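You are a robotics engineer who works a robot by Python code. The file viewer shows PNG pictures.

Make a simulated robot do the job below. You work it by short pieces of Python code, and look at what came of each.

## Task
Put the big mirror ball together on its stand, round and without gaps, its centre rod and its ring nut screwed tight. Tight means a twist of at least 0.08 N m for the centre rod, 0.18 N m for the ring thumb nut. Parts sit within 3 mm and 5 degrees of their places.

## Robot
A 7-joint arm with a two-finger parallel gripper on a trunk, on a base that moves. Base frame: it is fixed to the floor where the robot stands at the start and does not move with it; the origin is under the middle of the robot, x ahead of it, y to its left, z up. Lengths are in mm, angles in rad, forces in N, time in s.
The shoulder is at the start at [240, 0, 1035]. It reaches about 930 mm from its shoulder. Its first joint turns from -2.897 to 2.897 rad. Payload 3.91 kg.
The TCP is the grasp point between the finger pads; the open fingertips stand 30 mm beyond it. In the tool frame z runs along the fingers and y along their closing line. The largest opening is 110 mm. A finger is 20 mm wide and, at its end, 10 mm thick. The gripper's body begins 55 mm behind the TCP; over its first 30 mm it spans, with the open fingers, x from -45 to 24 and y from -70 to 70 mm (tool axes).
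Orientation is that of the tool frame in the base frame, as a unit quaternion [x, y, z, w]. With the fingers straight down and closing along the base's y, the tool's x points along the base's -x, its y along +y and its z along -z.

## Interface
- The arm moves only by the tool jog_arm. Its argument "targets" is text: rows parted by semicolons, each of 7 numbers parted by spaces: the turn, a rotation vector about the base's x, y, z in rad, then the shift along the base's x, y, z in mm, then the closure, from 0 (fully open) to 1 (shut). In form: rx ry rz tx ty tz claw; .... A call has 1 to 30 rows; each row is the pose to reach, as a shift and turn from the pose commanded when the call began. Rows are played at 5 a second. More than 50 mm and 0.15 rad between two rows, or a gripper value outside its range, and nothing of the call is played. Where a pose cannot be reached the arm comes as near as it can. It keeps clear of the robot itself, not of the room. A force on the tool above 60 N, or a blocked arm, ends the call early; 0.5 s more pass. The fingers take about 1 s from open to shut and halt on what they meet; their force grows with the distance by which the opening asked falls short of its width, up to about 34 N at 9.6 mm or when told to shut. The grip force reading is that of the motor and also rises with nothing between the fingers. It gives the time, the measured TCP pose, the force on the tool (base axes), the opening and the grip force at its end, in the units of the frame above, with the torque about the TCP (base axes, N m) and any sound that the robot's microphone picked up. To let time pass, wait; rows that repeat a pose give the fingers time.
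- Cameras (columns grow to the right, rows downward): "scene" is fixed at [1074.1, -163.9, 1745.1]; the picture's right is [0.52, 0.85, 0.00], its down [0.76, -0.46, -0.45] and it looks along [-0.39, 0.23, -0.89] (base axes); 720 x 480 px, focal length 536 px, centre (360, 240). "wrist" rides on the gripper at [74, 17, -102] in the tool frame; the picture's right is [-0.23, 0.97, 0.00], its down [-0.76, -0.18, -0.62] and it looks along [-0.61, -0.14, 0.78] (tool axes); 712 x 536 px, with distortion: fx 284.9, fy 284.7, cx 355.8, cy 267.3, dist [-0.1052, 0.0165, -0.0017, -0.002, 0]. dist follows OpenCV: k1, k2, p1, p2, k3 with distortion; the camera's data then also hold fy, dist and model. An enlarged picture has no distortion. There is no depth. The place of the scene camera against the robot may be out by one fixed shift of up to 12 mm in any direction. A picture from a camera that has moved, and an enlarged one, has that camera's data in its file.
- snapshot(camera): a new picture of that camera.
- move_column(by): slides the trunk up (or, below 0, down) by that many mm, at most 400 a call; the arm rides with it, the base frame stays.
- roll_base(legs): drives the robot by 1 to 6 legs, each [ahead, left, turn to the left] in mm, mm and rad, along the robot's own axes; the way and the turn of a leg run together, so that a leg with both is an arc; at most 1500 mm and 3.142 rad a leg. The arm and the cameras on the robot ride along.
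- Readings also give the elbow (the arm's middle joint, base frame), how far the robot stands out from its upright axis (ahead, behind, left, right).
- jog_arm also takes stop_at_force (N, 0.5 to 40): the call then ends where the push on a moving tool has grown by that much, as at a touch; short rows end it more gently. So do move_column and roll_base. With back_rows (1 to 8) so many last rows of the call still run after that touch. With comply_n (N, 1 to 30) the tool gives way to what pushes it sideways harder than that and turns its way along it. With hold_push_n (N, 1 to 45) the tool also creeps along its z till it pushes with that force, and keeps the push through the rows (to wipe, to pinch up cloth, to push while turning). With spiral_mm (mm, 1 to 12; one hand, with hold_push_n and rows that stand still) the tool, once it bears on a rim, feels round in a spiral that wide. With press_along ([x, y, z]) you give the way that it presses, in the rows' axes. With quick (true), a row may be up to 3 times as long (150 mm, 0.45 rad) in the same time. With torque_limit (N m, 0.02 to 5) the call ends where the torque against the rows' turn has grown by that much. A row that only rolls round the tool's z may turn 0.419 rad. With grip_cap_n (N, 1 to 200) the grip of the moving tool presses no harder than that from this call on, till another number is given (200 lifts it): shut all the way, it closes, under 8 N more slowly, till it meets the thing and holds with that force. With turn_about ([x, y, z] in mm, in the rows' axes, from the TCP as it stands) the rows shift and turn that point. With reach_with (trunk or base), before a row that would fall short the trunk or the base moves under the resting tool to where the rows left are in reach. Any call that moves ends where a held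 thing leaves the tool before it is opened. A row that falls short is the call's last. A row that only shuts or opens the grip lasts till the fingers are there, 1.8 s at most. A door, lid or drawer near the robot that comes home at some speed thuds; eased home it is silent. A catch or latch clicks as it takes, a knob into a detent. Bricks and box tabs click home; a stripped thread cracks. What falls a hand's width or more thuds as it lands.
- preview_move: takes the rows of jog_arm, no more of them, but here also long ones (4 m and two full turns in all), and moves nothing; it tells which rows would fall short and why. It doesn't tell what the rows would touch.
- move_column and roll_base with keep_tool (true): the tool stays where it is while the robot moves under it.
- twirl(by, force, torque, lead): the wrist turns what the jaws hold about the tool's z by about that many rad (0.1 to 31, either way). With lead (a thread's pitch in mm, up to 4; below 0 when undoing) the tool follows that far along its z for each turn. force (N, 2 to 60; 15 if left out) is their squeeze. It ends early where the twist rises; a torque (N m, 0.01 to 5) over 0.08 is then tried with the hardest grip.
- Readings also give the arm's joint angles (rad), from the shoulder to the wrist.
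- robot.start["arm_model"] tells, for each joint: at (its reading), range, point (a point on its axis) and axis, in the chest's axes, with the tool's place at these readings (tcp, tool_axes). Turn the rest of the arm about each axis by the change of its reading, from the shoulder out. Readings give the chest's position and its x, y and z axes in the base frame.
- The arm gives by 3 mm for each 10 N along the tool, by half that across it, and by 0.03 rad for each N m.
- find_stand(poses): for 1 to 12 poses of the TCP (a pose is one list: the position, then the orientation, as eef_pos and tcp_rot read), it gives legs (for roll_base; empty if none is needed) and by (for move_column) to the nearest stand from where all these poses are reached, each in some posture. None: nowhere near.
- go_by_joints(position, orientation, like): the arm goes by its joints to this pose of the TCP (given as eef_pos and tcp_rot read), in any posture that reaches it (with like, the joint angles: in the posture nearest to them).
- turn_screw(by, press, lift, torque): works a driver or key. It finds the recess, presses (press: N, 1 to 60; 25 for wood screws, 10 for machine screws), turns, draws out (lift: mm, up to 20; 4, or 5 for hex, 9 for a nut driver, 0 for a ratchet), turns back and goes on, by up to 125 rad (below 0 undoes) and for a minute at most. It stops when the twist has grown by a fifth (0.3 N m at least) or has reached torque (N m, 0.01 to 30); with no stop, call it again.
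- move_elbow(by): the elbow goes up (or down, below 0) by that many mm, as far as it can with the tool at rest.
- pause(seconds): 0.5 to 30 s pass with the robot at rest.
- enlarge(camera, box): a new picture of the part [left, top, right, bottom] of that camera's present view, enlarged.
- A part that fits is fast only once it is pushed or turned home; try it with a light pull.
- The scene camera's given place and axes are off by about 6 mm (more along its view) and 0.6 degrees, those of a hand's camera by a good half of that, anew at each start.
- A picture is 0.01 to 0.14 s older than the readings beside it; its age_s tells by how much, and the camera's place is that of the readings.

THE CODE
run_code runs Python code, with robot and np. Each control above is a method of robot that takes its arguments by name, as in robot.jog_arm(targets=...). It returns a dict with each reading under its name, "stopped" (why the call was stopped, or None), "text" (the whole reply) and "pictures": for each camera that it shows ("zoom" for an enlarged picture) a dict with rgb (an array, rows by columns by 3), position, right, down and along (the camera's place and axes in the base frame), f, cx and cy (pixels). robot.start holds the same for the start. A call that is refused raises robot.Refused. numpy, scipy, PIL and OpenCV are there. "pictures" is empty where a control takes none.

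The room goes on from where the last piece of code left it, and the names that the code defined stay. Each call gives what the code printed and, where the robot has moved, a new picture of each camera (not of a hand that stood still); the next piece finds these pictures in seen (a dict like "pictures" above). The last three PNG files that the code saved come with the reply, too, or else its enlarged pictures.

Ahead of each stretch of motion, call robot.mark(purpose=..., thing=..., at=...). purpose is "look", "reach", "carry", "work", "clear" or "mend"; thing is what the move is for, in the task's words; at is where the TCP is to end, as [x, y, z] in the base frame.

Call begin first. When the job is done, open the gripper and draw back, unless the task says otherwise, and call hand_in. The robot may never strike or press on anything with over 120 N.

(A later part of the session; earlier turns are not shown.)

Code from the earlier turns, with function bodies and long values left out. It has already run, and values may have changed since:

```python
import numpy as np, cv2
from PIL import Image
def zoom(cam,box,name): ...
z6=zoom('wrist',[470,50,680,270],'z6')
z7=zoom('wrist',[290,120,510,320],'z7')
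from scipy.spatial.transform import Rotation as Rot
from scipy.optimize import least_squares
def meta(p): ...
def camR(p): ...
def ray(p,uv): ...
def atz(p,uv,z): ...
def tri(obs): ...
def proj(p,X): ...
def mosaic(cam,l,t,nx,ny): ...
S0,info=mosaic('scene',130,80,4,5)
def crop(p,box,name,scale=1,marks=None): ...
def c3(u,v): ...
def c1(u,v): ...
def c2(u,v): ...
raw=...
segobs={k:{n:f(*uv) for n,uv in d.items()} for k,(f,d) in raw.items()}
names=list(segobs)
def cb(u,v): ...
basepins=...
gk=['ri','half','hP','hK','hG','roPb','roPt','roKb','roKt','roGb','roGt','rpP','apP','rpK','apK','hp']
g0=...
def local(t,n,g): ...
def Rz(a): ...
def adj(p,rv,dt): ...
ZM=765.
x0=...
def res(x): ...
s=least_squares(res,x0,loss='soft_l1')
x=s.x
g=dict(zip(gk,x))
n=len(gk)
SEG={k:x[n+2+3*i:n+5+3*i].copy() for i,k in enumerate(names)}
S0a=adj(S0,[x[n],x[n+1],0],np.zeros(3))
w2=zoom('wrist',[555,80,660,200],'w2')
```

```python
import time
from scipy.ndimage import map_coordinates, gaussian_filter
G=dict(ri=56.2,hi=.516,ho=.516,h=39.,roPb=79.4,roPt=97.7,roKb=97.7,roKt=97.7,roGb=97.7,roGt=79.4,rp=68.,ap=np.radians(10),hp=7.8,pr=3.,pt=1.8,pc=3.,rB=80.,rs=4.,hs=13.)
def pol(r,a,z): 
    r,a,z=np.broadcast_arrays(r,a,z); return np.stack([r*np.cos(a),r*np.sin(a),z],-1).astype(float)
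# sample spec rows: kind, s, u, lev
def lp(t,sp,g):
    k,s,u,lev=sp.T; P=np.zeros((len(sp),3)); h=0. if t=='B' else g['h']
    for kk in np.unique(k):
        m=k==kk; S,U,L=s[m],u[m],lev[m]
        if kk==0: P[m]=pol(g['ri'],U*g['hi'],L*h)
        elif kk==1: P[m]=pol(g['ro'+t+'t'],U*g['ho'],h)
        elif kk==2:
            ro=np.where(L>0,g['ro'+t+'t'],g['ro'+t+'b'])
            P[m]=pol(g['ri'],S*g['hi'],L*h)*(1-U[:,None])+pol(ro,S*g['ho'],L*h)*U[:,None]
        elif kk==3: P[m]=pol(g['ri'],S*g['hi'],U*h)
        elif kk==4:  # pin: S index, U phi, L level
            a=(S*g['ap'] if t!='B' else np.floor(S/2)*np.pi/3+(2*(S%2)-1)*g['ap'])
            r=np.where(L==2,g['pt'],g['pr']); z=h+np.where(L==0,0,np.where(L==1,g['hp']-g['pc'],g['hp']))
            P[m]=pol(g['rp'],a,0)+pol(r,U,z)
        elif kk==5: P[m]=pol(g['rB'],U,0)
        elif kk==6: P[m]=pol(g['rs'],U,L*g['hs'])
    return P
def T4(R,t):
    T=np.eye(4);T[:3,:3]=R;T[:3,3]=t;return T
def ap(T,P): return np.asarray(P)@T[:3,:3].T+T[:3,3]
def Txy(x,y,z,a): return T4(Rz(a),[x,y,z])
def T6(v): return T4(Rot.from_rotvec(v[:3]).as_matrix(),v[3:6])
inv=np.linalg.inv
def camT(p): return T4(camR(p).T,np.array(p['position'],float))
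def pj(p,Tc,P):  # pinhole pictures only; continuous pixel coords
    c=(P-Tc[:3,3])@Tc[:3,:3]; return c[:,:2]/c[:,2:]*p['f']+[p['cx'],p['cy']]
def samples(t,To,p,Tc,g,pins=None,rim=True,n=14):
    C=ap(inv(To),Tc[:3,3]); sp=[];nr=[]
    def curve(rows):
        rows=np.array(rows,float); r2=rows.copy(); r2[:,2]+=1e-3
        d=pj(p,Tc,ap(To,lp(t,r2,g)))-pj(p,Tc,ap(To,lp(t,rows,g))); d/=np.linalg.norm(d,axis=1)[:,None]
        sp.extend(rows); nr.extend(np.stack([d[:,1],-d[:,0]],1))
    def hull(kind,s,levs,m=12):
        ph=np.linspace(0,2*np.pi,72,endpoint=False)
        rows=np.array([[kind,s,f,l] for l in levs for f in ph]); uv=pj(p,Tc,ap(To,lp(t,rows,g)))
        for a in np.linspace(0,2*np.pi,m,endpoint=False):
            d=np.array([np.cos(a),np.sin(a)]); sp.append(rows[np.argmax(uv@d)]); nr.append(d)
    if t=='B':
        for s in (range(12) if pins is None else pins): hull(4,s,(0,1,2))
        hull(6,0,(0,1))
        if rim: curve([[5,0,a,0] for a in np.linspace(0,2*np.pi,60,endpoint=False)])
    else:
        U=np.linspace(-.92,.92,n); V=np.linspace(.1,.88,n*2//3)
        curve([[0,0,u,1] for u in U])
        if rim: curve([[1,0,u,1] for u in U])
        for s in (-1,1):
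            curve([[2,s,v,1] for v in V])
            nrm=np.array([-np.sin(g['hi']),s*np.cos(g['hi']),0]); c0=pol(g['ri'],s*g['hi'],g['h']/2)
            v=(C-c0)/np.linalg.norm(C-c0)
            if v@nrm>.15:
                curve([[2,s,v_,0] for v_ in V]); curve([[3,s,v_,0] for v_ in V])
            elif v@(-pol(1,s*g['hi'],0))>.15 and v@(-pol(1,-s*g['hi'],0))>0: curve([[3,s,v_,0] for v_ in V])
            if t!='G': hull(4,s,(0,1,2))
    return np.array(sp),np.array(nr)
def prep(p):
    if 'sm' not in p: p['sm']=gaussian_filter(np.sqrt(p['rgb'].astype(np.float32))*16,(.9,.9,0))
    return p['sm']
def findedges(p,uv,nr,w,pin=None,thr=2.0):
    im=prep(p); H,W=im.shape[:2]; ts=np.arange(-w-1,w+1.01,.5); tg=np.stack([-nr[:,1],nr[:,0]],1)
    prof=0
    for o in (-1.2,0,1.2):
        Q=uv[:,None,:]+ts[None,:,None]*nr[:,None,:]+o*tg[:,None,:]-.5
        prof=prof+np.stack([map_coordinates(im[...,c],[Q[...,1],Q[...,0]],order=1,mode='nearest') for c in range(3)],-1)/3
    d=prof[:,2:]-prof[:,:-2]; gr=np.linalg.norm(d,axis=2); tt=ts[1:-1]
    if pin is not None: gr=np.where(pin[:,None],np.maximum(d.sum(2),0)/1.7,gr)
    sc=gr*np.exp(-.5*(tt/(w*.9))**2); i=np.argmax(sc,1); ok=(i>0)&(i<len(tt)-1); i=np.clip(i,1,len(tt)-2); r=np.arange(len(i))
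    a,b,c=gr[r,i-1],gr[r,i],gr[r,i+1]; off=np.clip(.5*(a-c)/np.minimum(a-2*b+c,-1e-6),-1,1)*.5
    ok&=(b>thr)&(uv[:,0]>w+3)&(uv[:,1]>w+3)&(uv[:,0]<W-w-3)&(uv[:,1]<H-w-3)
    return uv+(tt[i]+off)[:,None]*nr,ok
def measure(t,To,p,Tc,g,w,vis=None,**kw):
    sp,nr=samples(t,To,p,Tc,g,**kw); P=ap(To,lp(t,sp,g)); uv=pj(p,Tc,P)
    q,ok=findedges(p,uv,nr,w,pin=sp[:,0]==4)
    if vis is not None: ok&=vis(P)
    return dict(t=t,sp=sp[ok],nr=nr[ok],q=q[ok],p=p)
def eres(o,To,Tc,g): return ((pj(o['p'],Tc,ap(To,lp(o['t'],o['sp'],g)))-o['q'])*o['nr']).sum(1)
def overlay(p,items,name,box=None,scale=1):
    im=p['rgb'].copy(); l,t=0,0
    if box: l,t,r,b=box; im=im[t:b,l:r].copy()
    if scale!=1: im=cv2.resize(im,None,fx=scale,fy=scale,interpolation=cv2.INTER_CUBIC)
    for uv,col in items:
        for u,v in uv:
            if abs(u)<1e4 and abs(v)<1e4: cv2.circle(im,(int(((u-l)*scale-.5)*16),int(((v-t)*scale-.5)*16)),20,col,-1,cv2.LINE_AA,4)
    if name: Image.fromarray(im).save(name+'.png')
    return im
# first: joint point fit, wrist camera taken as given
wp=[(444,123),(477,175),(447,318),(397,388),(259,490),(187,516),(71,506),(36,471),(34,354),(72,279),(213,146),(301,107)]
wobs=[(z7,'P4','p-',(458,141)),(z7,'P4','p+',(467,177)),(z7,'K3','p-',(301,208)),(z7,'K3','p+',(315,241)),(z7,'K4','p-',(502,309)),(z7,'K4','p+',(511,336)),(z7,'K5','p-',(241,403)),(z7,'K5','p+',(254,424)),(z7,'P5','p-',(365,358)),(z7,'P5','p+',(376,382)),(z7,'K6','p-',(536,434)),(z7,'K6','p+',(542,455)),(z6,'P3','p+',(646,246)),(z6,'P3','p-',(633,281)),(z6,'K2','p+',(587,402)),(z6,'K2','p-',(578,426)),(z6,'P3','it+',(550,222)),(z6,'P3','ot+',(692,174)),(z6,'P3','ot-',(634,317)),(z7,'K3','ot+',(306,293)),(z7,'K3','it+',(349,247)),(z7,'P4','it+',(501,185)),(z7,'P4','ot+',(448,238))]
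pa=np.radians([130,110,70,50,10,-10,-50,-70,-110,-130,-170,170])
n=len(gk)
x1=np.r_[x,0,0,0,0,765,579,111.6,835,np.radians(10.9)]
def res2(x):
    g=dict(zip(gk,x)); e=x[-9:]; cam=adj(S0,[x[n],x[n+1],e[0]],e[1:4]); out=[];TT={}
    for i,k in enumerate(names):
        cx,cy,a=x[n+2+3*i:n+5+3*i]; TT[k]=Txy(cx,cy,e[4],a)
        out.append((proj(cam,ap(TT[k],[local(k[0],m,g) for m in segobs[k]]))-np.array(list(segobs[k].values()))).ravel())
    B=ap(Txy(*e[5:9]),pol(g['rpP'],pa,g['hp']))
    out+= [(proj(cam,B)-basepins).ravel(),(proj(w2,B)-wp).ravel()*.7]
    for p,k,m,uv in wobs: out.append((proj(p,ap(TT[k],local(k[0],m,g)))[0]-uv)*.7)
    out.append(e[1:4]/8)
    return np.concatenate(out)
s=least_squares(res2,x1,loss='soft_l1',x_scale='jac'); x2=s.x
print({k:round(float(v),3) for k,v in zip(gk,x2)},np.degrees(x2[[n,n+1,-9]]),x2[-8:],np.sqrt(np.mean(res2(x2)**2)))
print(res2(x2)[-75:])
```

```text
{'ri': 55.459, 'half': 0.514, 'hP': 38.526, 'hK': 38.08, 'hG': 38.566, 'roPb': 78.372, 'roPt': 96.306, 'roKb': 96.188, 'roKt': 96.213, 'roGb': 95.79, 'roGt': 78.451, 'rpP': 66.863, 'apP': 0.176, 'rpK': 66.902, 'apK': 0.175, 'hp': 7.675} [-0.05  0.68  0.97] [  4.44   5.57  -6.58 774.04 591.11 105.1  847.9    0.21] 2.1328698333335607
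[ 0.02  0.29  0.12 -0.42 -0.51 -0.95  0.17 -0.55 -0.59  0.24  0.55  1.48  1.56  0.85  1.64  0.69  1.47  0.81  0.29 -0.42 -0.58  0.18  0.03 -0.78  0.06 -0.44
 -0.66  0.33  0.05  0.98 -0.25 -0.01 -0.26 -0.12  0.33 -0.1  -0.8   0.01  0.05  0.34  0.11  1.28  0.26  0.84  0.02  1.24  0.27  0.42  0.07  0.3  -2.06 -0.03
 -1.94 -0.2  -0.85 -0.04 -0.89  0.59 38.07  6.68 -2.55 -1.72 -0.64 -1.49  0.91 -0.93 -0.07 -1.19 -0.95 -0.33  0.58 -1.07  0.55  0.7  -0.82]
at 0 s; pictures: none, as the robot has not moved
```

```python
class BA:
    def __init__(s): s.v={}; s.prior={}; s.obs=[]
    def add(s,k,val,sig,mean=None):
        s.v[k]=np.atleast_1d(np.array(val,float)); s.prior[k]=(s.v[k].copy() if mean is None else np.array(mean,float),np.broadcast_to(np.array(sig,float),s.v[k].shape).copy())
    def g(s,v=None): v=v or s.v; return dict(zip(GK,v['G']))
    def Tc(s,p,v=None):
        v=v or s.v
        if p['st']=='scene': return p['T0']@T6(v['S'])
        return p['T0']@inv(TM)@T6(v['st'+p['st']])@TM@T6(v['M'])
    def Th(s,st,v=None):
        v=v or s.v; return ST[st]@T6(v['st'+st])
    def To(s,k,v=None,st=None):
        v=v or s.v
        if k=='B': return Txy(*v['B'])
        if k[0]=='h': return s.Th(st,v)@HN[k]@T6(v[k])     # held
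        if k[0]=='r': return Txy(*v['B'])@RN[k]@T6(v[k])   # placed
        return Txy(v[k][0],v[k][1],v['ZM'][0],v[k][2])
    def keys(s,o):
        ks=['G']+(['S'] if o['p']['st']=='scene' else ['M','st'+o['p']['st']]); k=o['k']
        if k=='B': ks+=['B']
        elif k[0]=='h': ks+=[k,'st'+o['st']]
        elif k[0]=='r': ks+=['B',k]
        else: ks+=[k,'ZM']
        return list(dict.fromkeys(ks))
    def r(s,o,v=None): v=v or s.v; return eres(o,s.To(o['k'],v,o.get('st')),s.Tc(o['p'],v),s.g(v))
    def solve(s,free=None,it=4,obs=None):
        obs=s.obs if obs is None else obs
        free=[k for k in s.v if free is None or k in free]; ix={};N=0
        for k in free: ix[k]=np.arange(N,N+len(s.v[k])); N+=len(s.v[k])
        obs=[o for o in obs if len(o['sp']) and any(k in ix for k in s.keys(o))]
        for _ in range(it):
            H=np.zeros((N,N)); b=np.zeros(N)
            for k in free:
                m,sg=s.prior[k]; H[ix[k],ix[k]]+=1/sg**2; b[ix[k]]+=(s.v[k]-m)/sg**2
            for o in obs:
                r=s.r(o); ks=[k for k in s.keys(o) if k in ix]; J=[]
                for k in ks:
                    for j in range(len(s.v[k])):
                        v=dict(s.v); v[k]=s.v[k].copy(); v[k][j]+=1e-5; J.append((s.r(o,v)-r)/1e-5)
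                J=np.array(J).T; sc=max(.5,1.5*np.median(abs(r))); w=1/(1+(r/sc)**2)/o.get('sig',1.5)**2
                w=w*np.where(np.isin(o['sp'][:,0],(1,5)),.3,1)
                I=np.concatenate([ix[k] for k in ks]); H[np.ix_(I,I)]+=J.T@(J*w[:,None]); b[I]+=J.T@(w*r)
            d=-np.linalg.solve(H,b)
            for k in free: s.v[k]=s.v[k]+d[ix[k]]
        C=np.linalg.inv(H); s.sd={k:np.sqrt(np.diag(C)[ix[k]]) for k in free}
    def see(s,p,k,w,st=None,vis=None,**kw):
        t='B' if k=='B' else (k[1] if k[0] in 'hr' else k[0])
        o=measure(t,s.To(k,None,st),p,s.Tc(p),s.g(),w,vis=vis,**kw); o['k']=k; o['st']=st; return o
ST={};HN={};RN={}
def handT(r): return T4(Rot.from_quat(r['tcp_rot']).as_matrix(),np.array(r['eef_pos'],float))
print(robot.start['tcp_rot'],robot.start['eef_pos'])
TM=inv(handT(robot.start))@camT(robot.start['pictures']['wrist']); print(TM)
def station(name,p):
    ST[name]=camT(p)@inv(TM); ba.add('st'+name,np.zeros(6),[.001]*3+[.2]*3)
def tag(p,st): p['st']=st; p['T0']=camT(p); return p
G.update(ri=55.5,h=38.4,roPb=78.4,roPt=96.3,roKb=96.2,roKt=96.2,roGb=96,roGt=78.4,rp=66.9,hi=.514,ho=.514,rB=78.5)
GK=list(G)
ba=BA(); ba.add('G',[G[k] for k in GK],[.02 if k in('hi','ho','ap') else 2 for k in GK])
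ba.add('M',np.zeros(6),[.006]*3+[3.5]*3)
e=x2[-9:]; cam=adj(S0,[x2[n],x2[n+1],e[0]],e[1:4]); D=inv(camT(S0))@camT(cam)
ba.add('S',np.r_[Rot.from_matrix(D[:3,:3]).as_rotvec(),D[:3,3]],[.012]*3+[8,8,12],mean=np.zeros(6))
ba.add('ZM',e[4],50); ba.add('B',e[5:9],[50,50,50,1])
for i,k in enumerate(names): ba.add(k,x2[n+2+3*i:n+5+3*i],[50,50,1])
tag(S0,'scene'); station('0',robot.start['pictures']['wrist'])
def zoomat(cam,P,raw,st,margin=6,minw=120):
    uv=proj(raw,P); lo=uv.min(0)-margin; hi=uv.max(0)+margin; H,W=raw['rgb'].shape[:2]
    lo=np.maximum(lo,0); hi=np.minimum(hi,[W,H])
    if (hi-lo).min()<8: return None
    return tag(robot.enlarge(camera=cam,box=[int(lo[0]),int(lo[1]),int(np.ceil(hi[0])),int(np.ceil(hi[1]))])['pictures']['zoom'],st)
def hullpts(t):
    g=ba.g()
    if t=='B': return pol(g['rB'],np.linspace(0,6.28,16),0)
    return np.vstack([pol(r,np.array([-.52,0,.52]),z) for r in (g['ri'],96) for z in (0,g['h']+3)])
raw0=robot.start['pictures']['wrist']
W0={k:zoomat('wrist',ap(ba.To(k),hullpts('B' if k=='B' else k[0])),raw0,'0') for k in ['B','P4','K3','G5','P5','K5','P3','K2','G2']}
for w in (7,4,3):
    ba.obs=[ba.see(S0,k,w) for k in names+['B']]+[ba.see(p,k,w*2) for k,p in W0.items()]
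    ba.solve(it=3)
def report():
    print({k:round(float(v),3) for k,v in ba.g().items()})
    for k in ('M','S'): print(k,np.degrees(ba.v[k][:3]),ba.v[k][3:], 'sd',np.degrees(ba.sd[k][:3]),ba.sd[k][3:])
    print('ZM',ba.v['ZM'],ba.sd['ZM'],'B',ba.v['B'][:3],np.degrees(ba.v['B'][3]),ba.sd['B'])
report(); print([(o['k'],len(o['q']),round(float(np.median(abs(ba.r(o)))),2)) for o in ba.obs])
def show(os,name,box=None,scale=1):
    p=os[0]['p']; it=[]
    for o in os:
        it+=[(o['q'],(255,0,0)),(pj(p,ba.Tc(p),ap(ba.To(o['k'],None,o.get('st')),lp(o['t'],o['sp'],ba.g()))),(255,255,0))]
    return overlay(p,it,name,box,scale)
show(ba.obs[:19],'o1',(1050,200,2300,1100),1); show([ba.obs[19]],'o2'); show([ba.obs[20]],'o3')
```

```text
[0.0, 1.0, 0.0, 0.0] [501.3, -194.6, 1125.0]
[[  -0.23   -0.76   -0.61   73.2 ]
 [   0.97   -0.18   -0.14   18.  ]
 [   0.     -0.62    0.78 -100.7 ]
 [   0.      0.      0.      1.  ]]
{'ri': 55.144, 'hi': 0.518, 'ho': 0.518, 'h': 39.412, 'roPb': 78.398, 'roPt': 96.253, 'roKb': 96.201, 'roKt': 95.724, 'roGb': 96.001, 'roGt': 77.848, 'rp': 67.015, 'ap': 0.175, 'hp': 7.476, 'pr': 3.133, 'pt': 2.357, 'pc': 2.566, 'rB': 78.266, 'rs': 3.08, 'hs': 11.665}
M [-0.22 -0.14  0.11] [-0.44 -0.47 -0.96] sd [0.07 0.18 0.22] [3.17 3.31 3.2 ]
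S [ 0.47 -0.59 -0.41] [3.58 3.54 2.15] sd [0.05 0.14 0.25] [4.4  3.8  6.09]
ZM [774.92] [4.96] B [593.46 104.43 848.9 ] 11.527891600894515 [3.43 3.64 4.55 0.01]
[('G1', 73, 0.07), ('P1', 97, 0.11), ('P2', 96, 0.13), ('K1', 97, 0.09), ('G2', 73, 0.11), ('P3', 96, 0.08), ('G3', 71, 0.12), ('G4', 71, 0.1), ('K2', 97, 0.13), ('P4', 88, 0.12), ('K3', 88, 0.1), ('K4', 88, 0.11), ('G5', 64, 0.1), ('P5', 88, 0.09), ('K5', 88, 0.1), ('P6', 88, 0.14), ('G6', 46, 0.05), ('K6', 70, 0.1), ('B', 216, 0.27), ('B', 215, 0.23), ('P4', 88, 0.19), ('K3', 80, 0.12), ('G5', 64, 0.1), ('P5', 88, 0.18), ('K5', 88, 0.12), ('P3', 88, 0.12), ('K2', 97, 0.1), ('G2', 65, 0.08)]
at 0 s; pictures: o1.png, o2.png, o3.png
```

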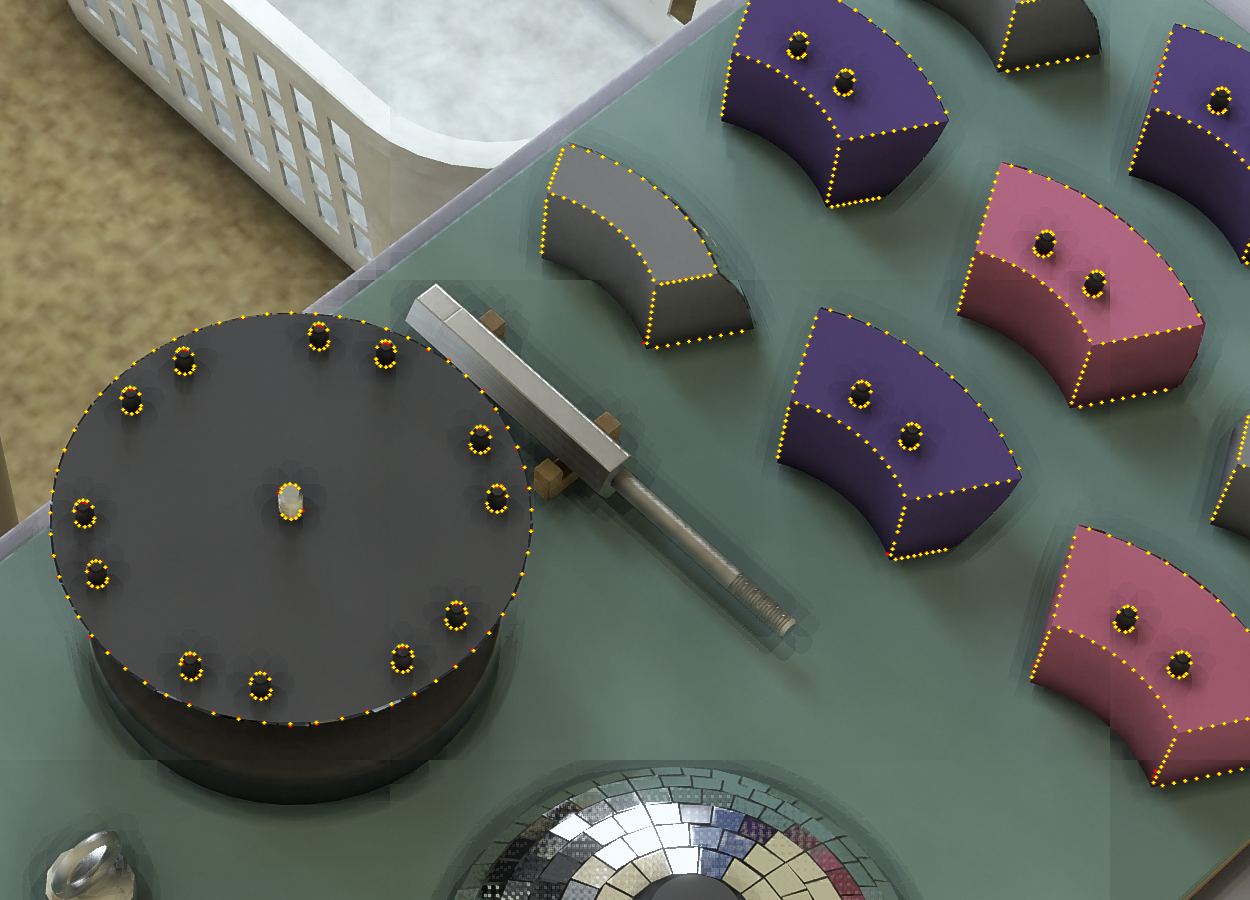

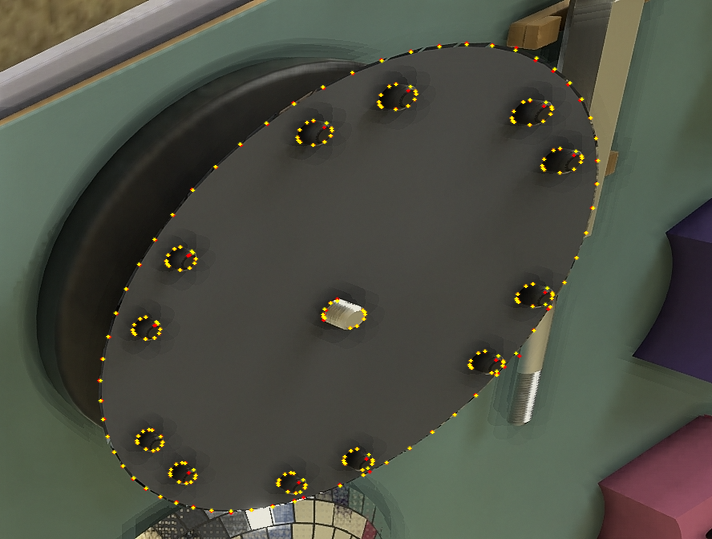

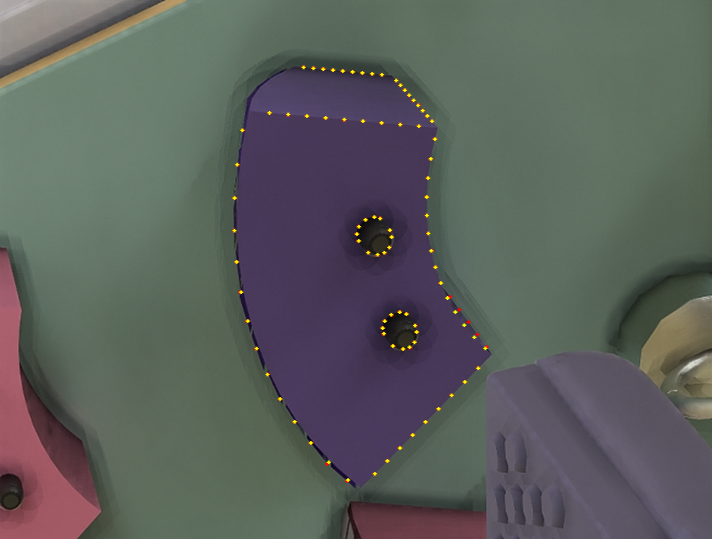

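```python
def Rdown(a):  # tool down, tool y along heading a
    y=np.array([np.cos(a),np.sin(a),0]); z=np.array([0,0,-1.]); return np.stack([np.cross(y,z),y,z],1)
def wrap(a): return (a+np.pi)%(2*np.pi)-np.pi
RG=75.6
def pickpose(k,dz=0):
    To=ba.To(k); a=ba.v[k][2]; a=a if np.sin(a)>0 else a+np.pi
    return T4(Rdown(a),ap(To,[RG,0,39+dz]))
def pose7(T): return [float(v) for v in T[:3,3]]+[float(v) for v in Rot.from_matrix(T[:3,:3]).as_quat()]
def rowstr(T0,Ts,cl):
    out=[]
    for T,c in zip(Ts,cl):
        rv=Rot.from_matrix(T[:3,:3]@T0[:3,:3].T).as_rotvec(); d=T[:3,3]-T0[:3,3]
        out.append('%.5f %.5f %.5f %.3f %.3f %.3f %.4f'%(*rv,*d,c))
    return '; '.join(out)
CMD=handT(robot.start)
for k in names:
    T=pickpose(k); Th=T.copy(); Th[2,3]+=80
    r=robot.preview_move(targets=rowstr(CMD,[Th,T],[0,0])); print(k,T[:3,3],np.degrees(wrap(ba.v[k][2])).round(1),r['text'][:300].replace('\n',' | '))
print(r.keys())
print(robot.find_stand(poses=[pose7(pickpose(k)) for k in ('G1','G3','P2','P6','G6','K6','G5','K2','P4')])['text'])
```

```text
G1 [490.37 476.72 813.92] 101.6 would fall short: row 1, 2 (row 1: joint 7 at its end (1 is at the shoulder); short by 80.0 mm and 0.017 rad; another posture of the arm reaches the last pose; with reach_with the robot looks for a place from which the rows are in reach)
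P1 [509.08 384.95 813.92] 101.5 every row is in reach
P2 [608.16 500.72 813.92] 101.6 would fall short: row 1, 2 (row 1: joint 7 at its end (1 is at the shoulder); short by 94.0 mm and 0.035 rad; another posture of the arm reaches the last pose; with reach_with the robot looks for a place from which the rows are in reach)
K1 [626.92 408.89 813.92] 101.6 every row is in reach
G2 [527.85 293.08 813.92] 101.6 every row is in reach
P3 [645.67 317.09 813.92] 101.5 every row is in reach
G3 [726.11 524.72 813.92] 101.5 would fall short: row 1, 2 (row 1: joint 7 at its end (1 is at the shoulder); short by 143.0 mm and 0.035 rad; another posture of the arm reaches the last pose; with reach_with the robot looks for a place from which the rows are in reach)
G4 [744.79 432.87 813.92] 101.6 would fall short: row 1, 2 (row 1: joint 7 at its end (1 is at the shoulder); short by 45.0 mm and 0.0 rad; another posture of the arm reaches the last pose; with reach_with the robot looks for a place from which the rows are in reach)
K2 [763.46 341.1  813.92] 101.5 every row is in reach
P4 [606.93 -94.7  813.92] -78.5 every row is in reach
K3 [ 625.63 -186.39  813.92] -78.5 every row is in reach
K4 [724.68 -70.67 813.92] -78.5 every row is in reach
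G5 [ 644.37 -278.11  813.92] -78.5 every row is in reach
P5 [ 743.44 -162.46  813.92] -78.5 every row is in reach
K5 [ 762.1  -254.11  813.92] -78.5 every row is in reach
P6 [ 879.91 -230.15  813.92] -78.6 every row is in reach
G6 [ 861.19 -138.45  813.92] -78.5 every row is in reach
K6 [842.48 -46.7  813.92] -78.5 every row is in reach
dict_keys(['stopped', 'text', 'every row is in reach', 'pictures'])
legs: [[150.0, 75.0, 0.0]]
by: 0.0
at 0 s; pictures: scene, wrist
```

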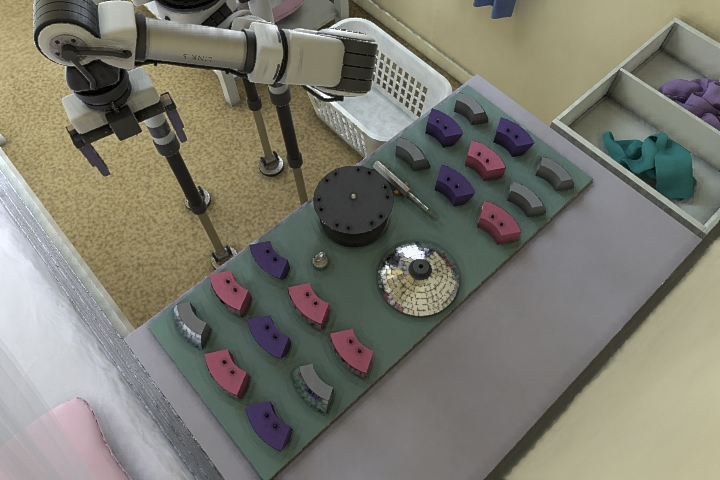

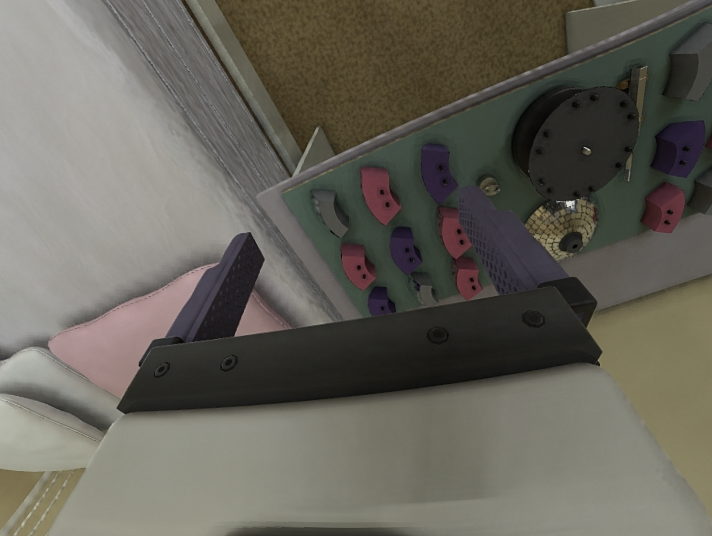

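```python
sc=robot.start['pictures']['scene']
for nme,uv,z in [('foot1',(225,260),0),('foot2',(197,197),0),('foot3',(270,165),0),('basket rim',(305,88),300),('basket rim',(350,20),300),('basket rim',(360,140),300),('basket rim',(450,88),300),('basket bottom',(350,150),0),('table',(125,338),765),('table',(476,75),765)]:
    print(nme,atz(sc,uv,z))
zz=zoom('scene',[130,0,430,200],'z1'); zz=zoom('scene',[130,120,340,290],'z2')
AM=robot.start['arm_model']; Q0=np.array(AM['at']); QR=np.array(AM['range']); AP=np.array(AM['point']); AX=np.array(AM['axis']); AX/=np.linalg.norm(AX,axis=1)[:,None]
TT0=T4(Rot.from_matrix(np.array(AM['tool_axes']).T).as_matrix(),AM['tcp'])
def fk(q,chest):
    T=T4(np.eye(3),chest); ps=[];ax=[]
    for i in range(7):
        ps.append(ap(T,AP[i])); ax.append(T[:3,:3]@AX[i])
        R=Rot.from_rotvec(AX[i]*(q[i]-Q0[i])).as_matrix(); T=T@T4(R,AP[i]-R@AP[i])
    return T@TT0,np.array(ps),np.array(ax)
def ik(T,q,chest,n=60):
    q=q.copy()
    for _ in range(n):
        F,ps,ax=fk(q,chest); e=np.r_[(T[:3,3]-F[:3,3])/300,Rot.from_matrix(T[:3,:3]@F[:3,:3].T).as_rotvec()]
        if np.linalg.norm(e)<1e-5: break
        J=np.vstack([np.cross(ax,F[:3,3]-ps).T/300,ax.T]); d=J.T@np.linalg.solve(J@J.T+1e-4*np.eye(6),e)
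        q=np.clip(q+d*min(1,.3/abs(d).max()),QR[:,0],QR[:,1])
    return q,np.linalg.norm(e),fk(q,chest)[1]
def interp(A,B,u):
    rv=Rot.from_matrix(B[:3,:3]@A[:3,:3].T).as_rotvec()
    return T4(Rot.from_rotvec(rv*u).as_matrix()@A[:3,:3],A[:3,3]*(1-u)+B[:3,3]*u)
for chest in ([140,0,1035.8],[200,50,1035.8],[200,50,1135.8]):
    print(chest); q=Q0.copy(); A=CMD.copy(); A[:3,3]+=np.array(chest)-[140,0,1035.8]
    B=T4(Rdown(np.radians(191.5)),[593,104,1000])
    for u in np.linspace(0,1,12): q,e,ps=ik(interp(A,B,u),q,chest)
    qb=q; print('ball',q,ps[3])
    for k in ('P4','G5','P6','G1','G2','G3','P2'):
        T=pickpose(k); T[:3,:3]=Rz(np.pi)@T[:3,:3]; q=qb
        for u in np.linspace(0,1,12): q,e,ps=ik(interp(B,T,u),q,chest)
        print(k,q,round(e,4),ps[3])
```

```text
foot1 [ 136.28 -158.99    0.  ]
foot2 [-159.66 -138.6     0.  ]
foot3 [-146.61  165.18    0.  ]
basket rim [-165.33  363.01  300.  ]
basket rim [-374.16  672.38  300.  ]
basket rim [129.32 410.74 300.  ]
basket rim [100.33 799.74 300.  ]
basket bottom [-45.39 470.35  -0.  ]
table [ 596.91 -389.26  765.  ]
table [412.81 567.67 765.  ]
[140, 0, 1035.8]
ball [-1.35  1.65  1.12  2.15  1.24  1.89  0.5 ] [ 350.14  341.56 1080.96]
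P4 [-0.86  1.64  1.66  2.23  1.57  1.46 -1.57] 0.0 [ 501.33  249.03 1058.68]
G5 [-0.31  1.69  1.71  1.85  1.49  1.41 -1.72] 0.0 [ 591.66   75.54 1074.01]
P6 [-0.1   1.58  1.64  0.89  1.52  1.52 -0.99] 0.0 [ 601.7     0.46 1036.01]
G1 [-1.91  1.39  1.45  1.66  1.74  1.7   0.07] 0.0 [155.48 346.71 976.83]
G2 [-1.86  1.43  1.54  2.13  1.68  1.68 -0.46] 0.0 [172.5  351.74 985.26]
G3 [-1.07  1.51  1.44  0.49  1.72  1.58  0.38] 0.0 [ 444.24  298.09 1019.8 ]
P2 [-1.57  1.44  1.44  1.27  1.73  1.65  0.11] 0.0 [276.88 357.5  995.05]
[200, 50, 1035.8]
ball [-1.38  1.71  1.07  2.35  1.11  1.81  0.3 ] [ 398.38  391.44 1103.44]
P4 [-0.71  1.86  1.75  2.36  1.49  1.25 -1.82] 0.0 [ 586.86  248.67 1131.04]
G5 [-0.14  1.87  1.84  1.9   1.36  1.22 -1.88] 0.0 [ 647.68   64.7  1134.46]
P6 [-0.11  1.68  1.79  1.14  1.38  1.42 -1.21] 0.0 [ 660.4    53.49 1066.27]
G1 [-2.11  1.41  1.5   1.93  1.7   1.69 -0.01] 0.0 [146.25 372.52 979.48]
G2 [-2.01  1.51  1.6   2.38  1.64  1.6  -0.57] 0.0 [ 179.46  390.21 1012.24]
G3 [-1.43  1.5   1.5   1.18  1.67  1.6   0.05] 0.0 [ 386.58  400.31 1010.94]
P2 [-1.78  1.46  1.5   1.63  1.68  1.64 -0.04] 0.0 [259.39 407.34 997.17]
[200, 50, 1135.8]
ball [-1.41  1.58  1.33  2.46  1.38  1.71  0.3 ] [ 392.68  399.46 1146.78]
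P4 [-0.76  1.32  1.83  2.3   1.92  1.55 -1.77] 0.0 [ 574.42  265.03 1039.44]
G5 [-0.19  1.37  1.73  1.85  1.8   1.48 -1.89] 0.0 [ 652.33   81.22 1060.2 ]
P6 [-0.1   1.4   1.64  1.08  1.69  1.43 -1.19] 0.0 [ 656.17   48.98 1072.76]
G1 [-2.12  1.33  1.7   1.88  1.84  1.52  0.02] 0.0 [ 147.31  365.18 1045.36]
G2 [-2.03  1.35  1.84  2.32  1.92  1.53 -0.53] 0.0 [ 177.38  378.32 1046.37]
G3 [-1.41  1.36  1.58  1.11  1.76  1.47  0.08] 0.0 [ 392.43  391.52 1060.62]
P2 [-1.78  1.34  1.64  1.57  1.8   1.51 -0.01] 0.0 [ 262.35  399.5  1050.6 ]
at 0 s; pictures: z1.png, z2.png
```

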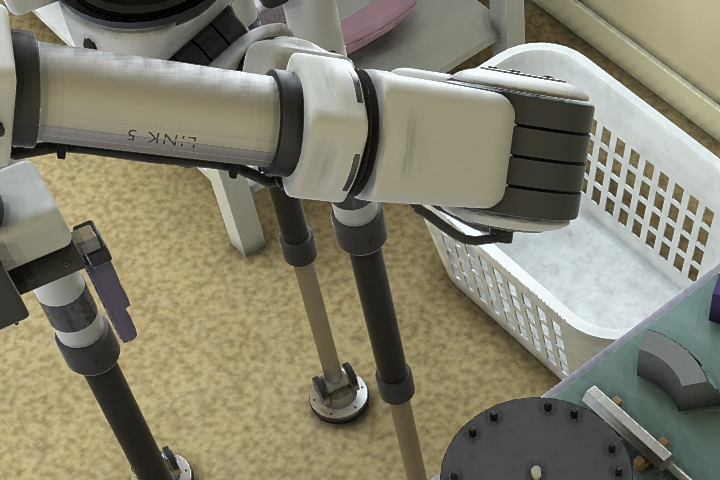

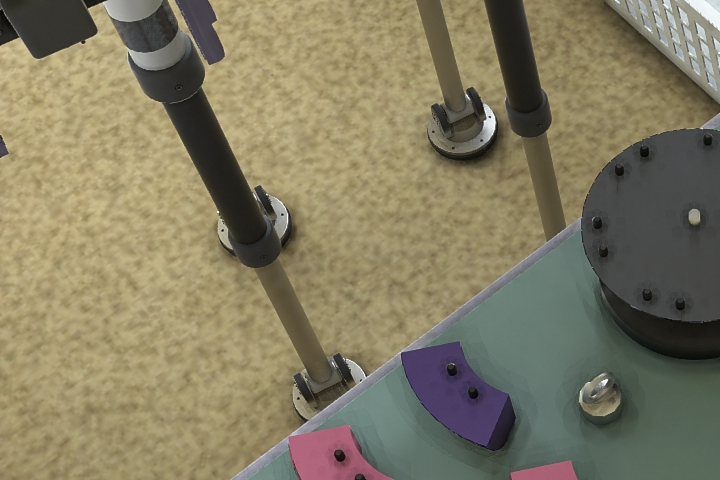

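```python
def dense(P,rad):
    P=[np.array(p,float) for p in P]; out=[P[0]]
    for i in range(1,len(P)-1):
        a,b,c=P[i-1],P[i],P[i+1]; la,lc=np.linalg.norm(a-b),np.linalg.norm(c-b)
        if la<1e-6 or lc<1e-6: continue
        r=rad[i-1] if hasattr(rad,'__len__') else rad; ra,rc=(r if hasattr(r,'__len__') else (r,r))
        ra=min(ra,la*(1 if i==1 else .5)); rc=min(rc,lc*(1 if i==len(P)-2 else .5))
        s,e=b+(a-b)/la*ra,b+(c-b)/lc*rc
        for u in np.linspace(0,1,20): out.append((1-u)**2*s+2*u*(1-u)*b+u*u*e)
    out.append(P[-1]); out=np.array(out); L=np.r_[0,np.cumsum(np.linalg.norm(np.diff(out,axis=0),axis=1))]+np.arange(len(out))*1e-9
    s=np.linspace(0,L[-1],400); return np.stack([np.interp(s,L,out[:,k]) for k in range(3)],1),s
def sm(u): u=np.clip(u,0,1); return .5*u+.5*u*u*(3-2*u)
def plan(A,via,B,rad=30,skip=(0,0),vmax=46,wmax=.14,acc=16,yaw=None,endacc=None):
    P,s=dense([A[:3,3]]+list(via)+[B[:3,3]],rad); L=s[-1]
    u=sm((s-skip[0])/max(L-skip[0]-skip[1],1e-9))
    D=B[:3,:3]@A[:3,:3].T
    if yaw is None: rv=Rot.from_matrix(D).as_rotvec(); Rf=lambda t:Rot.from_rotvec(rv*t).as_matrix(); ang=np.linalg.norm(rv)
    else: rv=Rot.from_matrix(D@Rz(-yaw)).as_rotvec(); Rf=lambda t:Rot.from_rotvec(rv*t).as_matrix()@Rz(yaw*t); ang=np.hypot(yaw,np.linalg.norm(rv))
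    c=np.maximum(np.diff(s)/vmax,np.diff(u)*ang/wmax)+1e-9; w=np.r_[0,np.cumsum(c)]; a1=acc/vmax; a2=(endacc or acc*.75)/vmax
    wm=(w[1:]+w[:-1])/2; v=np.minimum(1,np.minimum(np.sqrt(2*a1*wm),np.sqrt(2*a2*(w[-1]-wm)))); t=np.r_[0,np.cumsum(c/v)]
    N=max(1,int(np.ceil(t[-1]))); tt=np.linspace(0,t[-1],N+1)[1:]
    return [T4(Rf(np.interp(x,t,u))@A[:3,:3],[np.interp(x,t,P[:,k]) for k in range(3)]) for x in tt]
CL=0.; LOG=[]
def cl(w): return float(np.clip(1-w/110,0,1))
def brief(r): print('t',r['time'],'pos',r['eef_pos'],'F',r['wrist_force'],'M',r['moment'],'w',r['gripper_width'],'g',r['grip_force'],'elb',r['elbow'],'q',np.round(r['joint angles'],2),'| stop:',r['stopped'], '| sound' if 'sound' in r['text'] else '')
def run(Ts,cs=None,quiet=False,**kw):
    global CMD,CL,R_
    if cs is None: cs=CL
    if np.isscalar(cs): cs=[cs]*len(Ts)
    Ts=list(Ts); cs=list(cs)
    while Ts:
        n=len(Ts) if len(Ts)<=30 else min(30,len(Ts)-6)
        r=robot.jog_arm(targets=rowstr(CMD,Ts[:n],cs[:n]),**kw); R_=r; LOG.append({k:v for k,v in r.items() if k!='pictures'})
        CL=cs[n-1]
        if r['stopped']: CMD=handT(r); break
        CMD=Ts[n-1].copy(); Ts=Ts[n:]; cs=cs[n:]
    if not quiet: brief(r)
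    return r
def err6(A,B): # A relative to B, world axes: mm, deg
    return np.r_[A[:3,3]-B[:3,3],np.degrees(Rot.from_matrix(A[:3,:3]@B[:3,:3].T).as_rotvec())]
def up(T,dz): T=T.copy(); T[2,3]+=dz; return T
def L3(v): return [round(float(x),1) for x in v[:3]]
RGs={'P':75.3,'K':76.2,'G':74.7}; GZ={'P':39.,'K':39.,'G':35.}
def pickpose(k,flip=True):
    To=ba.To(k); a=ba.v[k][2]; a=a if (np.sin(a)>0)!=flip else a+np.pi
    return T4(Rdown(a),ap(To,[RGs[k[0]],0,GZ[k[0]]]))
T=pickpose('P4',False); H=up(T,60)
robot.mark(purpose='reach',thing='purple segment of the bottom ring',at=L3(T[:3,3]))
Ts=plan(CMD,[up(H,70)[:3,3]],H,rad=60); print(len(Ts))
r=run(Ts,np.linspace(0,cl(62),len(Ts)+1)[1:]); print(r['text']); print(err6(handT(r),CMD)); print(meta(r['pictures']['wrist']))
```

```text
10
t 2.5 pos [605.7, -93.1, 873.6] F [0.2, -1.1, 0.3] M [0.01, 0.03, 0.01] w 62.4 g 0.1 elb [495.8, 252.8, 1070.9] q [-0.87  1.66  1.49  2.23  1.45  1.58  1.58] | stop: None 
time: 2.5
eef_pos: [605.7, -93.1, 873.6]
tcp_rot: [-0.1, 0.995, 0.0, 0.0]
wrist_force: [0.2, -1.1, 0.3]
moment: [0.01, 0.03, 0.01]
gripper_width: 62.4
grip_force: 0.1
joint angles: [-0.871, 1.656, 1.487, 2.231, 1.452, 1.583, 1.58]
elbow: [495.8, 252.8, 1070.9]
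joints allow a turn about the tool's z of: [1.396, -4.712]
trunk travel left (down, up): [-550.0, 132.0]
robot x, y, heading: [-2.7, -0.8, -0.003]
stands out: [653.0, 340.0, 340.0, 340.0]
chest position: [139.8, 0.7, 1036.1]
chest axes: [[1.0, 0.0, 0.0], [0.0, 1.0, -0.0001], [0.0, 0.0001, 1.0]]
[-1.17  1.31 -0.32  0.    0.   -0.06]
Traceback (most recent call last):
  File "code13", line 51, in <module>
    r=run(Ts,np.linspace(0,cl(62),len(Ts)+1)[1:]); print(r['text']); print(err6(handT(r),CMD)); print(meta(r['pictures']['wrist']))
                                                                                                           ~~~~~~~~~~~~~^^^^^^^^^
KeyError: 'wrist'
at 2 s; pictures: scene, wrist
```

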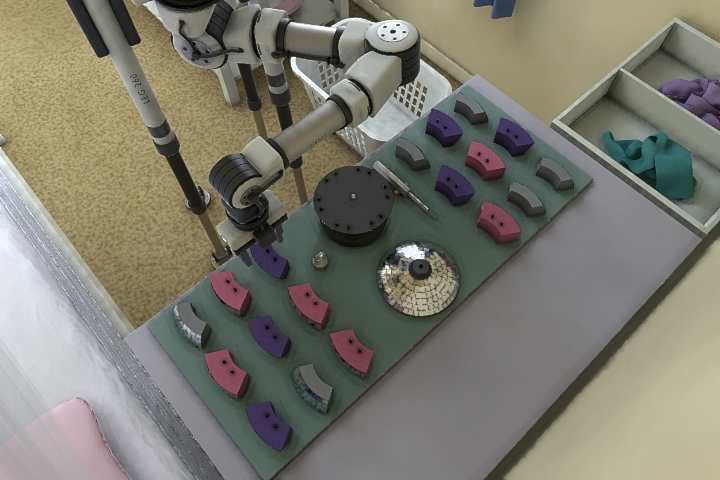

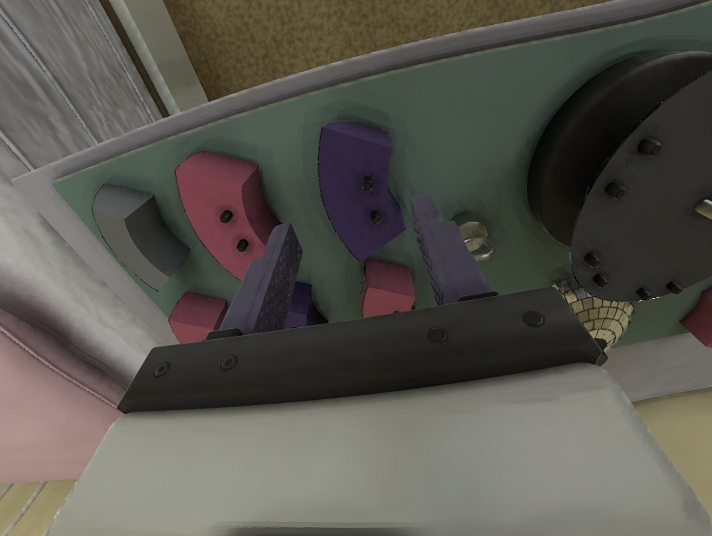

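```python
print(r.keys(), r['pictures'].keys())
print(meta(seen['wrist']))
sn=robot.snapshot(camera='wrist'); print(sn['text']); print(meta(sn['pictures']['wrist']))
print(inv(handT(r))@camT(seen['wrist']))
print(err6(camT(seen['wrist'])@inv(TM),CMD))
```

```text
dict_keys(['stopped', 'text', 'time', 'eef_pos', 'tcp_rot', 'wrist_force', 'moment', 'gripper_width', 'grip_force', 'joint angles', 'elbow', "joints allow a turn about the tool's z of", 'trunk travel left (down, up)', 'robot x, y, heading', 'stands out', 'chest position', 'chest axes', 'pictures']) dict_keys([])
{'position': array([530.1, -90.6, 974.9]), 'right': array([ 0.03,  1.  , -0.  ]), 'down': array([ 0.78, -0.02,  0.62]), 'along': array([ 0.62, -0.02, -0.78]), 'f': 284.9, 'cx': 355.8, 'cy': 267.3, 'fy': 284.7, 'dist': array([-0.11,  0.02, -0.  , -0.  ,  0.  ]), 'model': 'radial', 'age_s': 0.033}
taken
{'position': array([530.1, -90.6, 974.9]), 'right': array([ 0.03,  1.  , -0.  ]), 'down': array([ 0.78, -0.02,  0.62]), 'along': array([ 0.62, -0.02, -0.78]), 'f': 284.9, 'cx': 355.8, 'cy': 267.3, 'fy': 284.7, 'dist': array([-0.11,  0.02, -0.  , -0.  ,  0.  ]), 'model': 'radial', 'age_s': 0.033}
[[  -0.23   -0.76   -0.61   73.59]
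 [   0.97   -0.18   -0.14   17.49]
 [   0.     -0.62    0.78 -101.3 ]
 [   0.      0.      0.      1.  ]]
[-1.4   0.56  0.33 -0.03 -0.03 -0.15]
at 2 s; pictures: none, as the robot has not moved
```

```python
def hitbox(C,P,lo,hi):
    d=P-C; d=np.where(abs(d)<1e-9,1e-9,d); t1=(np.array(lo)-C)/d; t2=(np.array(hi)-C)/d
    a=np.minimum(t1,t2).max(1); b=np.maximum(t1,t2).min(1); return (a<b)&(a<1)&(b>0)
SW={}; SR={}; RAW={}
def gripvis(st,p,held=None):
    Th=ST[st]; w=SW[st]/2; Ti=inv(Th); C=ap(Ti,ba.Tc(p)[:3,3])
    def vis(P):
        Q=ap(Ti,P); h=hitbox(C,Q,[-47,-74,-95],[27,74,-53])
        for s in (-1,1):
            for (x,y0,y1,z0,z1) in ((12,-1,13,-5,32),(15,-1,22,-56,2)):
                ys=sorted([s*(w+y0),s*(w+y1)]); h|=hitbox(C,Q,[-x,ys[0],z0],[x,ys[1],z1])
        if p['st']=='scene':
            h|=hitbox(C,Q,[-55,-55,-290],[55,55,-90])|hitbox(C,Q,[20,-25,-150],[105,55,-75])
        if held is not None: h|=segocc(held,ap(Th,C),P)
        return ~h
    return vis
def segocc(To,C,P,m=1.5):
    g=ba.g(); Ti=inv(To); c=ap(Ti,C); Q=ap(Ti,P); h=np.zeros(len(P),bool)
    for z in np.linspace(0,g['h']+1,14):
        t=(z-c[2])/(Q[:,2]-c[2]); X=c+(Q-c)*t[:,None]; r=np.hypot(X[:,0],X[:,1]); a=np.arctan2(X[:,1],X[:,0])
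        h|=(t>0)&(t<1)&(r>g['ri']-m)&(r<99+m)&(abs(a)<.52+m/60)
    return h
def newstation(name):
    raw=robot.snapshot(camera='wrist')['pictures']['wrist']; RAW[name]=raw
    station(name,raw); SW[name]=R_['gripper_width']; SR[name]=(handT(R_),CMD.copy()); return raw
def hp(k): return hullpts('B' if k=='B' else (k[1] if k[0] in 'hr' else k[0]))
def look(st,ks,ws=(14,6),free=None,held=None,hocc=None,keep=True,**kw):
    ps={k:zoomat('wrist',ap(ba.To(k,None,st),hp(k)),RAW[st],st) for k in ks}; ps={k:p for k,p in ps.items() if p is not None}
    for w in ws:
        Th=None if held is None else ba.To(held,None,st)
        os=[ba.see(p,k,w,st=st,vis=gripvis(st,p,None if k==held else Th),**kw) for k,p in ps.items()]
        ba.solve(free=free,it=3,obs=ba.obs+os)
    if keep: ba.obs+=os
    print([(o['k'],len(o['q']),round(float(np.median(abs(ba.r(o)))),2)) for o in os if len(o['q'])])
    return os
def sheet(os,name,cols=3,scale=.6):
    ims=[cv2.resize(show([o],None),(int(712*scale),int(539*scale)),interpolation=cv2.INTER_AREA) for o in os]
    while len(ims)%cols: ims.append(ims[0]*0)
    Image.fromarray(np.vstack([np.hstack(ims[i:i+cols]) for i in range(0,len(ims),cols)])).save(name+'.png')
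SW['0']=110; SR['0']=(handT(robot.start),handT(robot.start))
newstation('1')
t0=time.time(); os=look('1',['P4','K3','G5','B','K4'],ws=(25,10,5)); print(time.time()-t0); report(); sheet(os,'o1')
for s_ in ST: print(s_,np.degrees(ba.v['st'+s_][:3]),ba.v['st'+s_][3:])
print(err6(pickpose('P4',False),T))
zoom('wrist',[200,170,520,340],'z1');
```

```text
[('P4', 88, 0.17), ('K3', 66, 0.15), ('G5', 71, 0.07), ('B', 61, 0.4), ('K4', 29, 0.11)]
14.233967542648315
{'ri': 55.882, 'hi': 0.518, 'ho': 0.518, 'h': 39.957, 'roPb': 78.398, 'roPt': 97.533, 'roKb': 96.202, 'roKt': 96.994, 'roGb': 95.997, 'roGt': 78.882, 'rp': 67.918, 'ap': 0.175, 'hp': 7.537, 'pr': 3.184, 'pt': 2.407, 'pc': 2.616, 'rB': 79.216, 'rs': 3.2, 'hs': 11.692}
M [-0.19 -0.17  0.14] [-0.39 -1.92 -1.64] sd [0.06 0.13 0.16] [1.99 2.57 2.86]
S [ 0.47 -0.56 -0.36] [ 7.24  6.11 -6.4 ] sd [0.05 0.11 0.18] [3.85 2.25 3.31]
ZM [768.37] [3.34] B [594.38 108.49 843.36] 11.46751883449536 [1.64 2.1  3.33 0.  ]
0 [ 0.01 -0.04  0.01] [-0.01  0.    0.03]
1 [-0.    0.03 -0.01] [ 0.02 -0.   -0.03]
[ 0.71  2.35 -6.55  0.    0.   -0.04]
at 2 s; pictures: o1.png, z1.png
```

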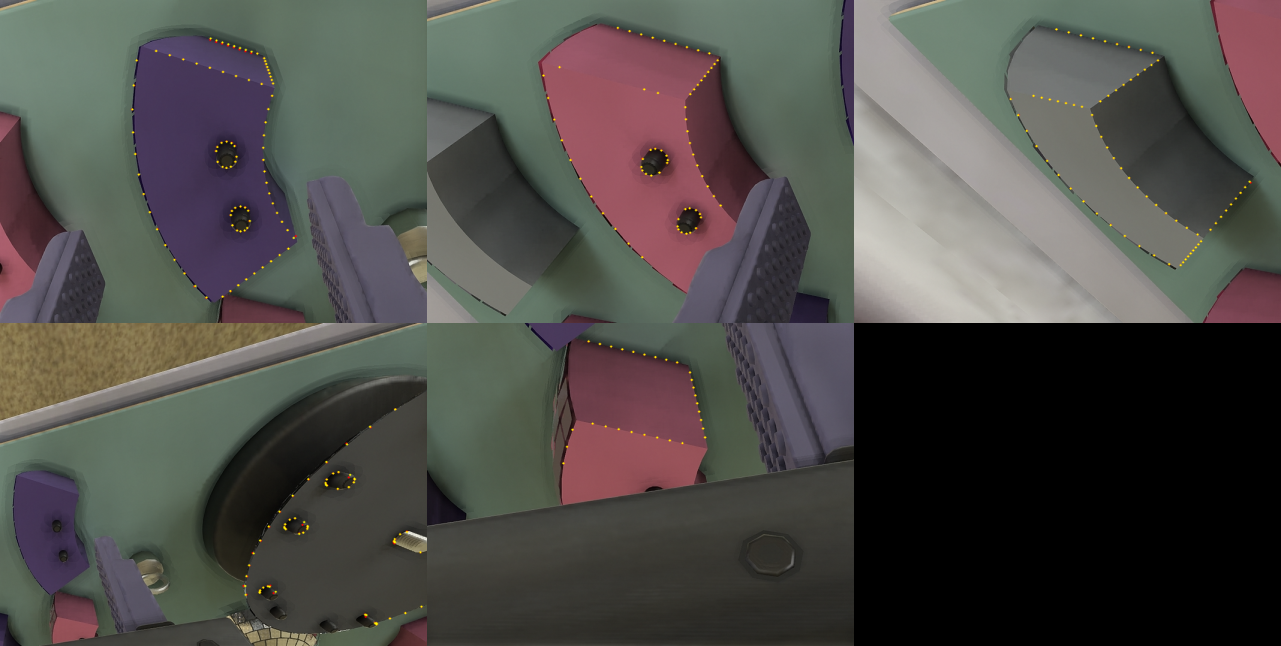

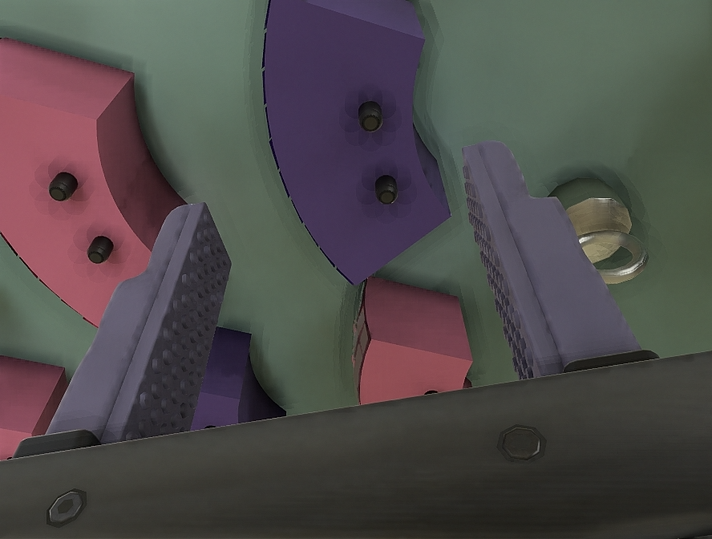

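```python
pf=tag(robot.enlarge(camera='wrist',box=[200,170,520,340])['pictures']['zoom'],'1')
Tc=TM@T6(ba.v['M'])
print(pj(pf,Tc,np.array([[10,-31.2,30],[-10,-31.2,30],[10,31.2,30],[-10,31.2,30.]])))
pc=dict(pf); pc['position']=Tc[:3,3]; pc['right'],pc['down'],pc['along']=Tc[:3,:3].T
for uv in [(203,203),(231,263),(462,146)]: print(atz(pc,uv,30))
z=zoom('scene',[230,210,300,270],'z2')
```

```text
[[211.09 203.38]
 [238.4  267.38]
 [464.67 149.1 ]
 [473.35 221.22]]
[ 10.56 -33.1   30.  ]
[ -8.19 -32.63  30.  ]
[10.91 30.68 30.  ]
at 2 s; pictures: z2.png
```

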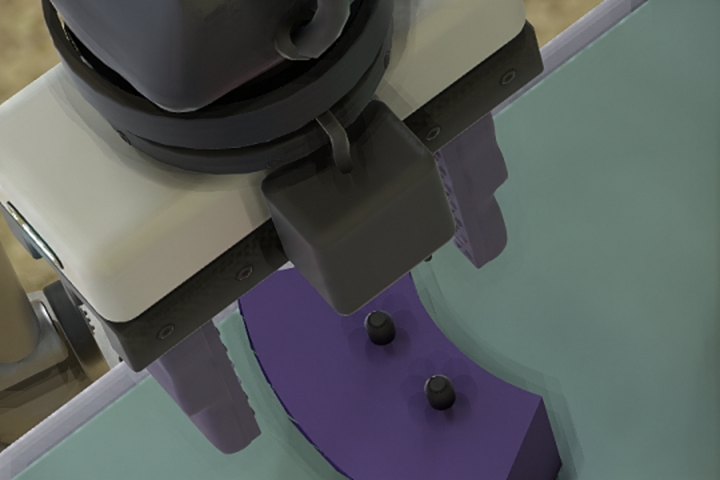

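```python
T=pickpose('P4',False); T[:2,3]+=[.9,1.4]
off=np.array([-1.2,.9,0]); Tc_=T.copy(); Tc_[:3,3]-=off
r=run(plan(CMD,[],Tc_,acc=12)+[Tc_],[CL]*len(plan(CMD,[],Tc_,acc=12))+[1.],quiet=False)
print(err6(handT(r),T))
def slotT(ring,j): return ba.To('B')@Txy(0,0,40.*ring,j*np.pi/3)
def hold(k,T):
    h='h'+k; HN[h]=inv(T)@ba.To(k); ba.add(h,np.zeros(6),[.05]*3+[4,4,3]); return h
if 37<r['gripper_width']<46 and r['grip_force']>20:
    h=hold('P4',T); Tp=slotT(0,0)@inv(HN[h]); H=up(Tp,22); H[:3,3]-=off
    robot.mark(purpose='carry',thing='purple segment of the bottom ring',at=L3(Tp[:3,3]))
    a=CMD[:3,3].copy(); a[2]=935; b=H[:3,3].copy(); b[2]=935
    Ts=plan(CMD,[a,b],H,rad=[(55,60),(40,25)],skip=(55,8),yaw=np.pi/2); print(len(Ts))
    r=run(Ts); print(err6(handT(r),CMD))
```

```text
t 5.0 pos [610.1, -89.8, 807.0] F [-0.6, -0.7, -0.3] M [0.0, 0.03, -0.02] w 41.4 g 33.3 elb [499.4, 255.0, 1037.7] q [-0.87  1.58  1.65  2.23  1.61  1.5   1.59] | stop: None 
[ 1.63  0.85 -0.37 -0.11 -0.01 -0.02]
16
t 8.7 pos [668.0, 124.9, 904.1] F [0.6, -0.1, -0.1] M [-0.01, -0.01, 0.01] w 41.4 g 34.1 elb [369.8, 330.3, 1100.0] q [-1.29  1.75  1.49  1.99  1.37  1.57  0.67] | stop: None 
[ 0.03  1.43 -0.26  0.02 -0.16 -0.11]
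at 9 s; pictures: scene, wrist
```

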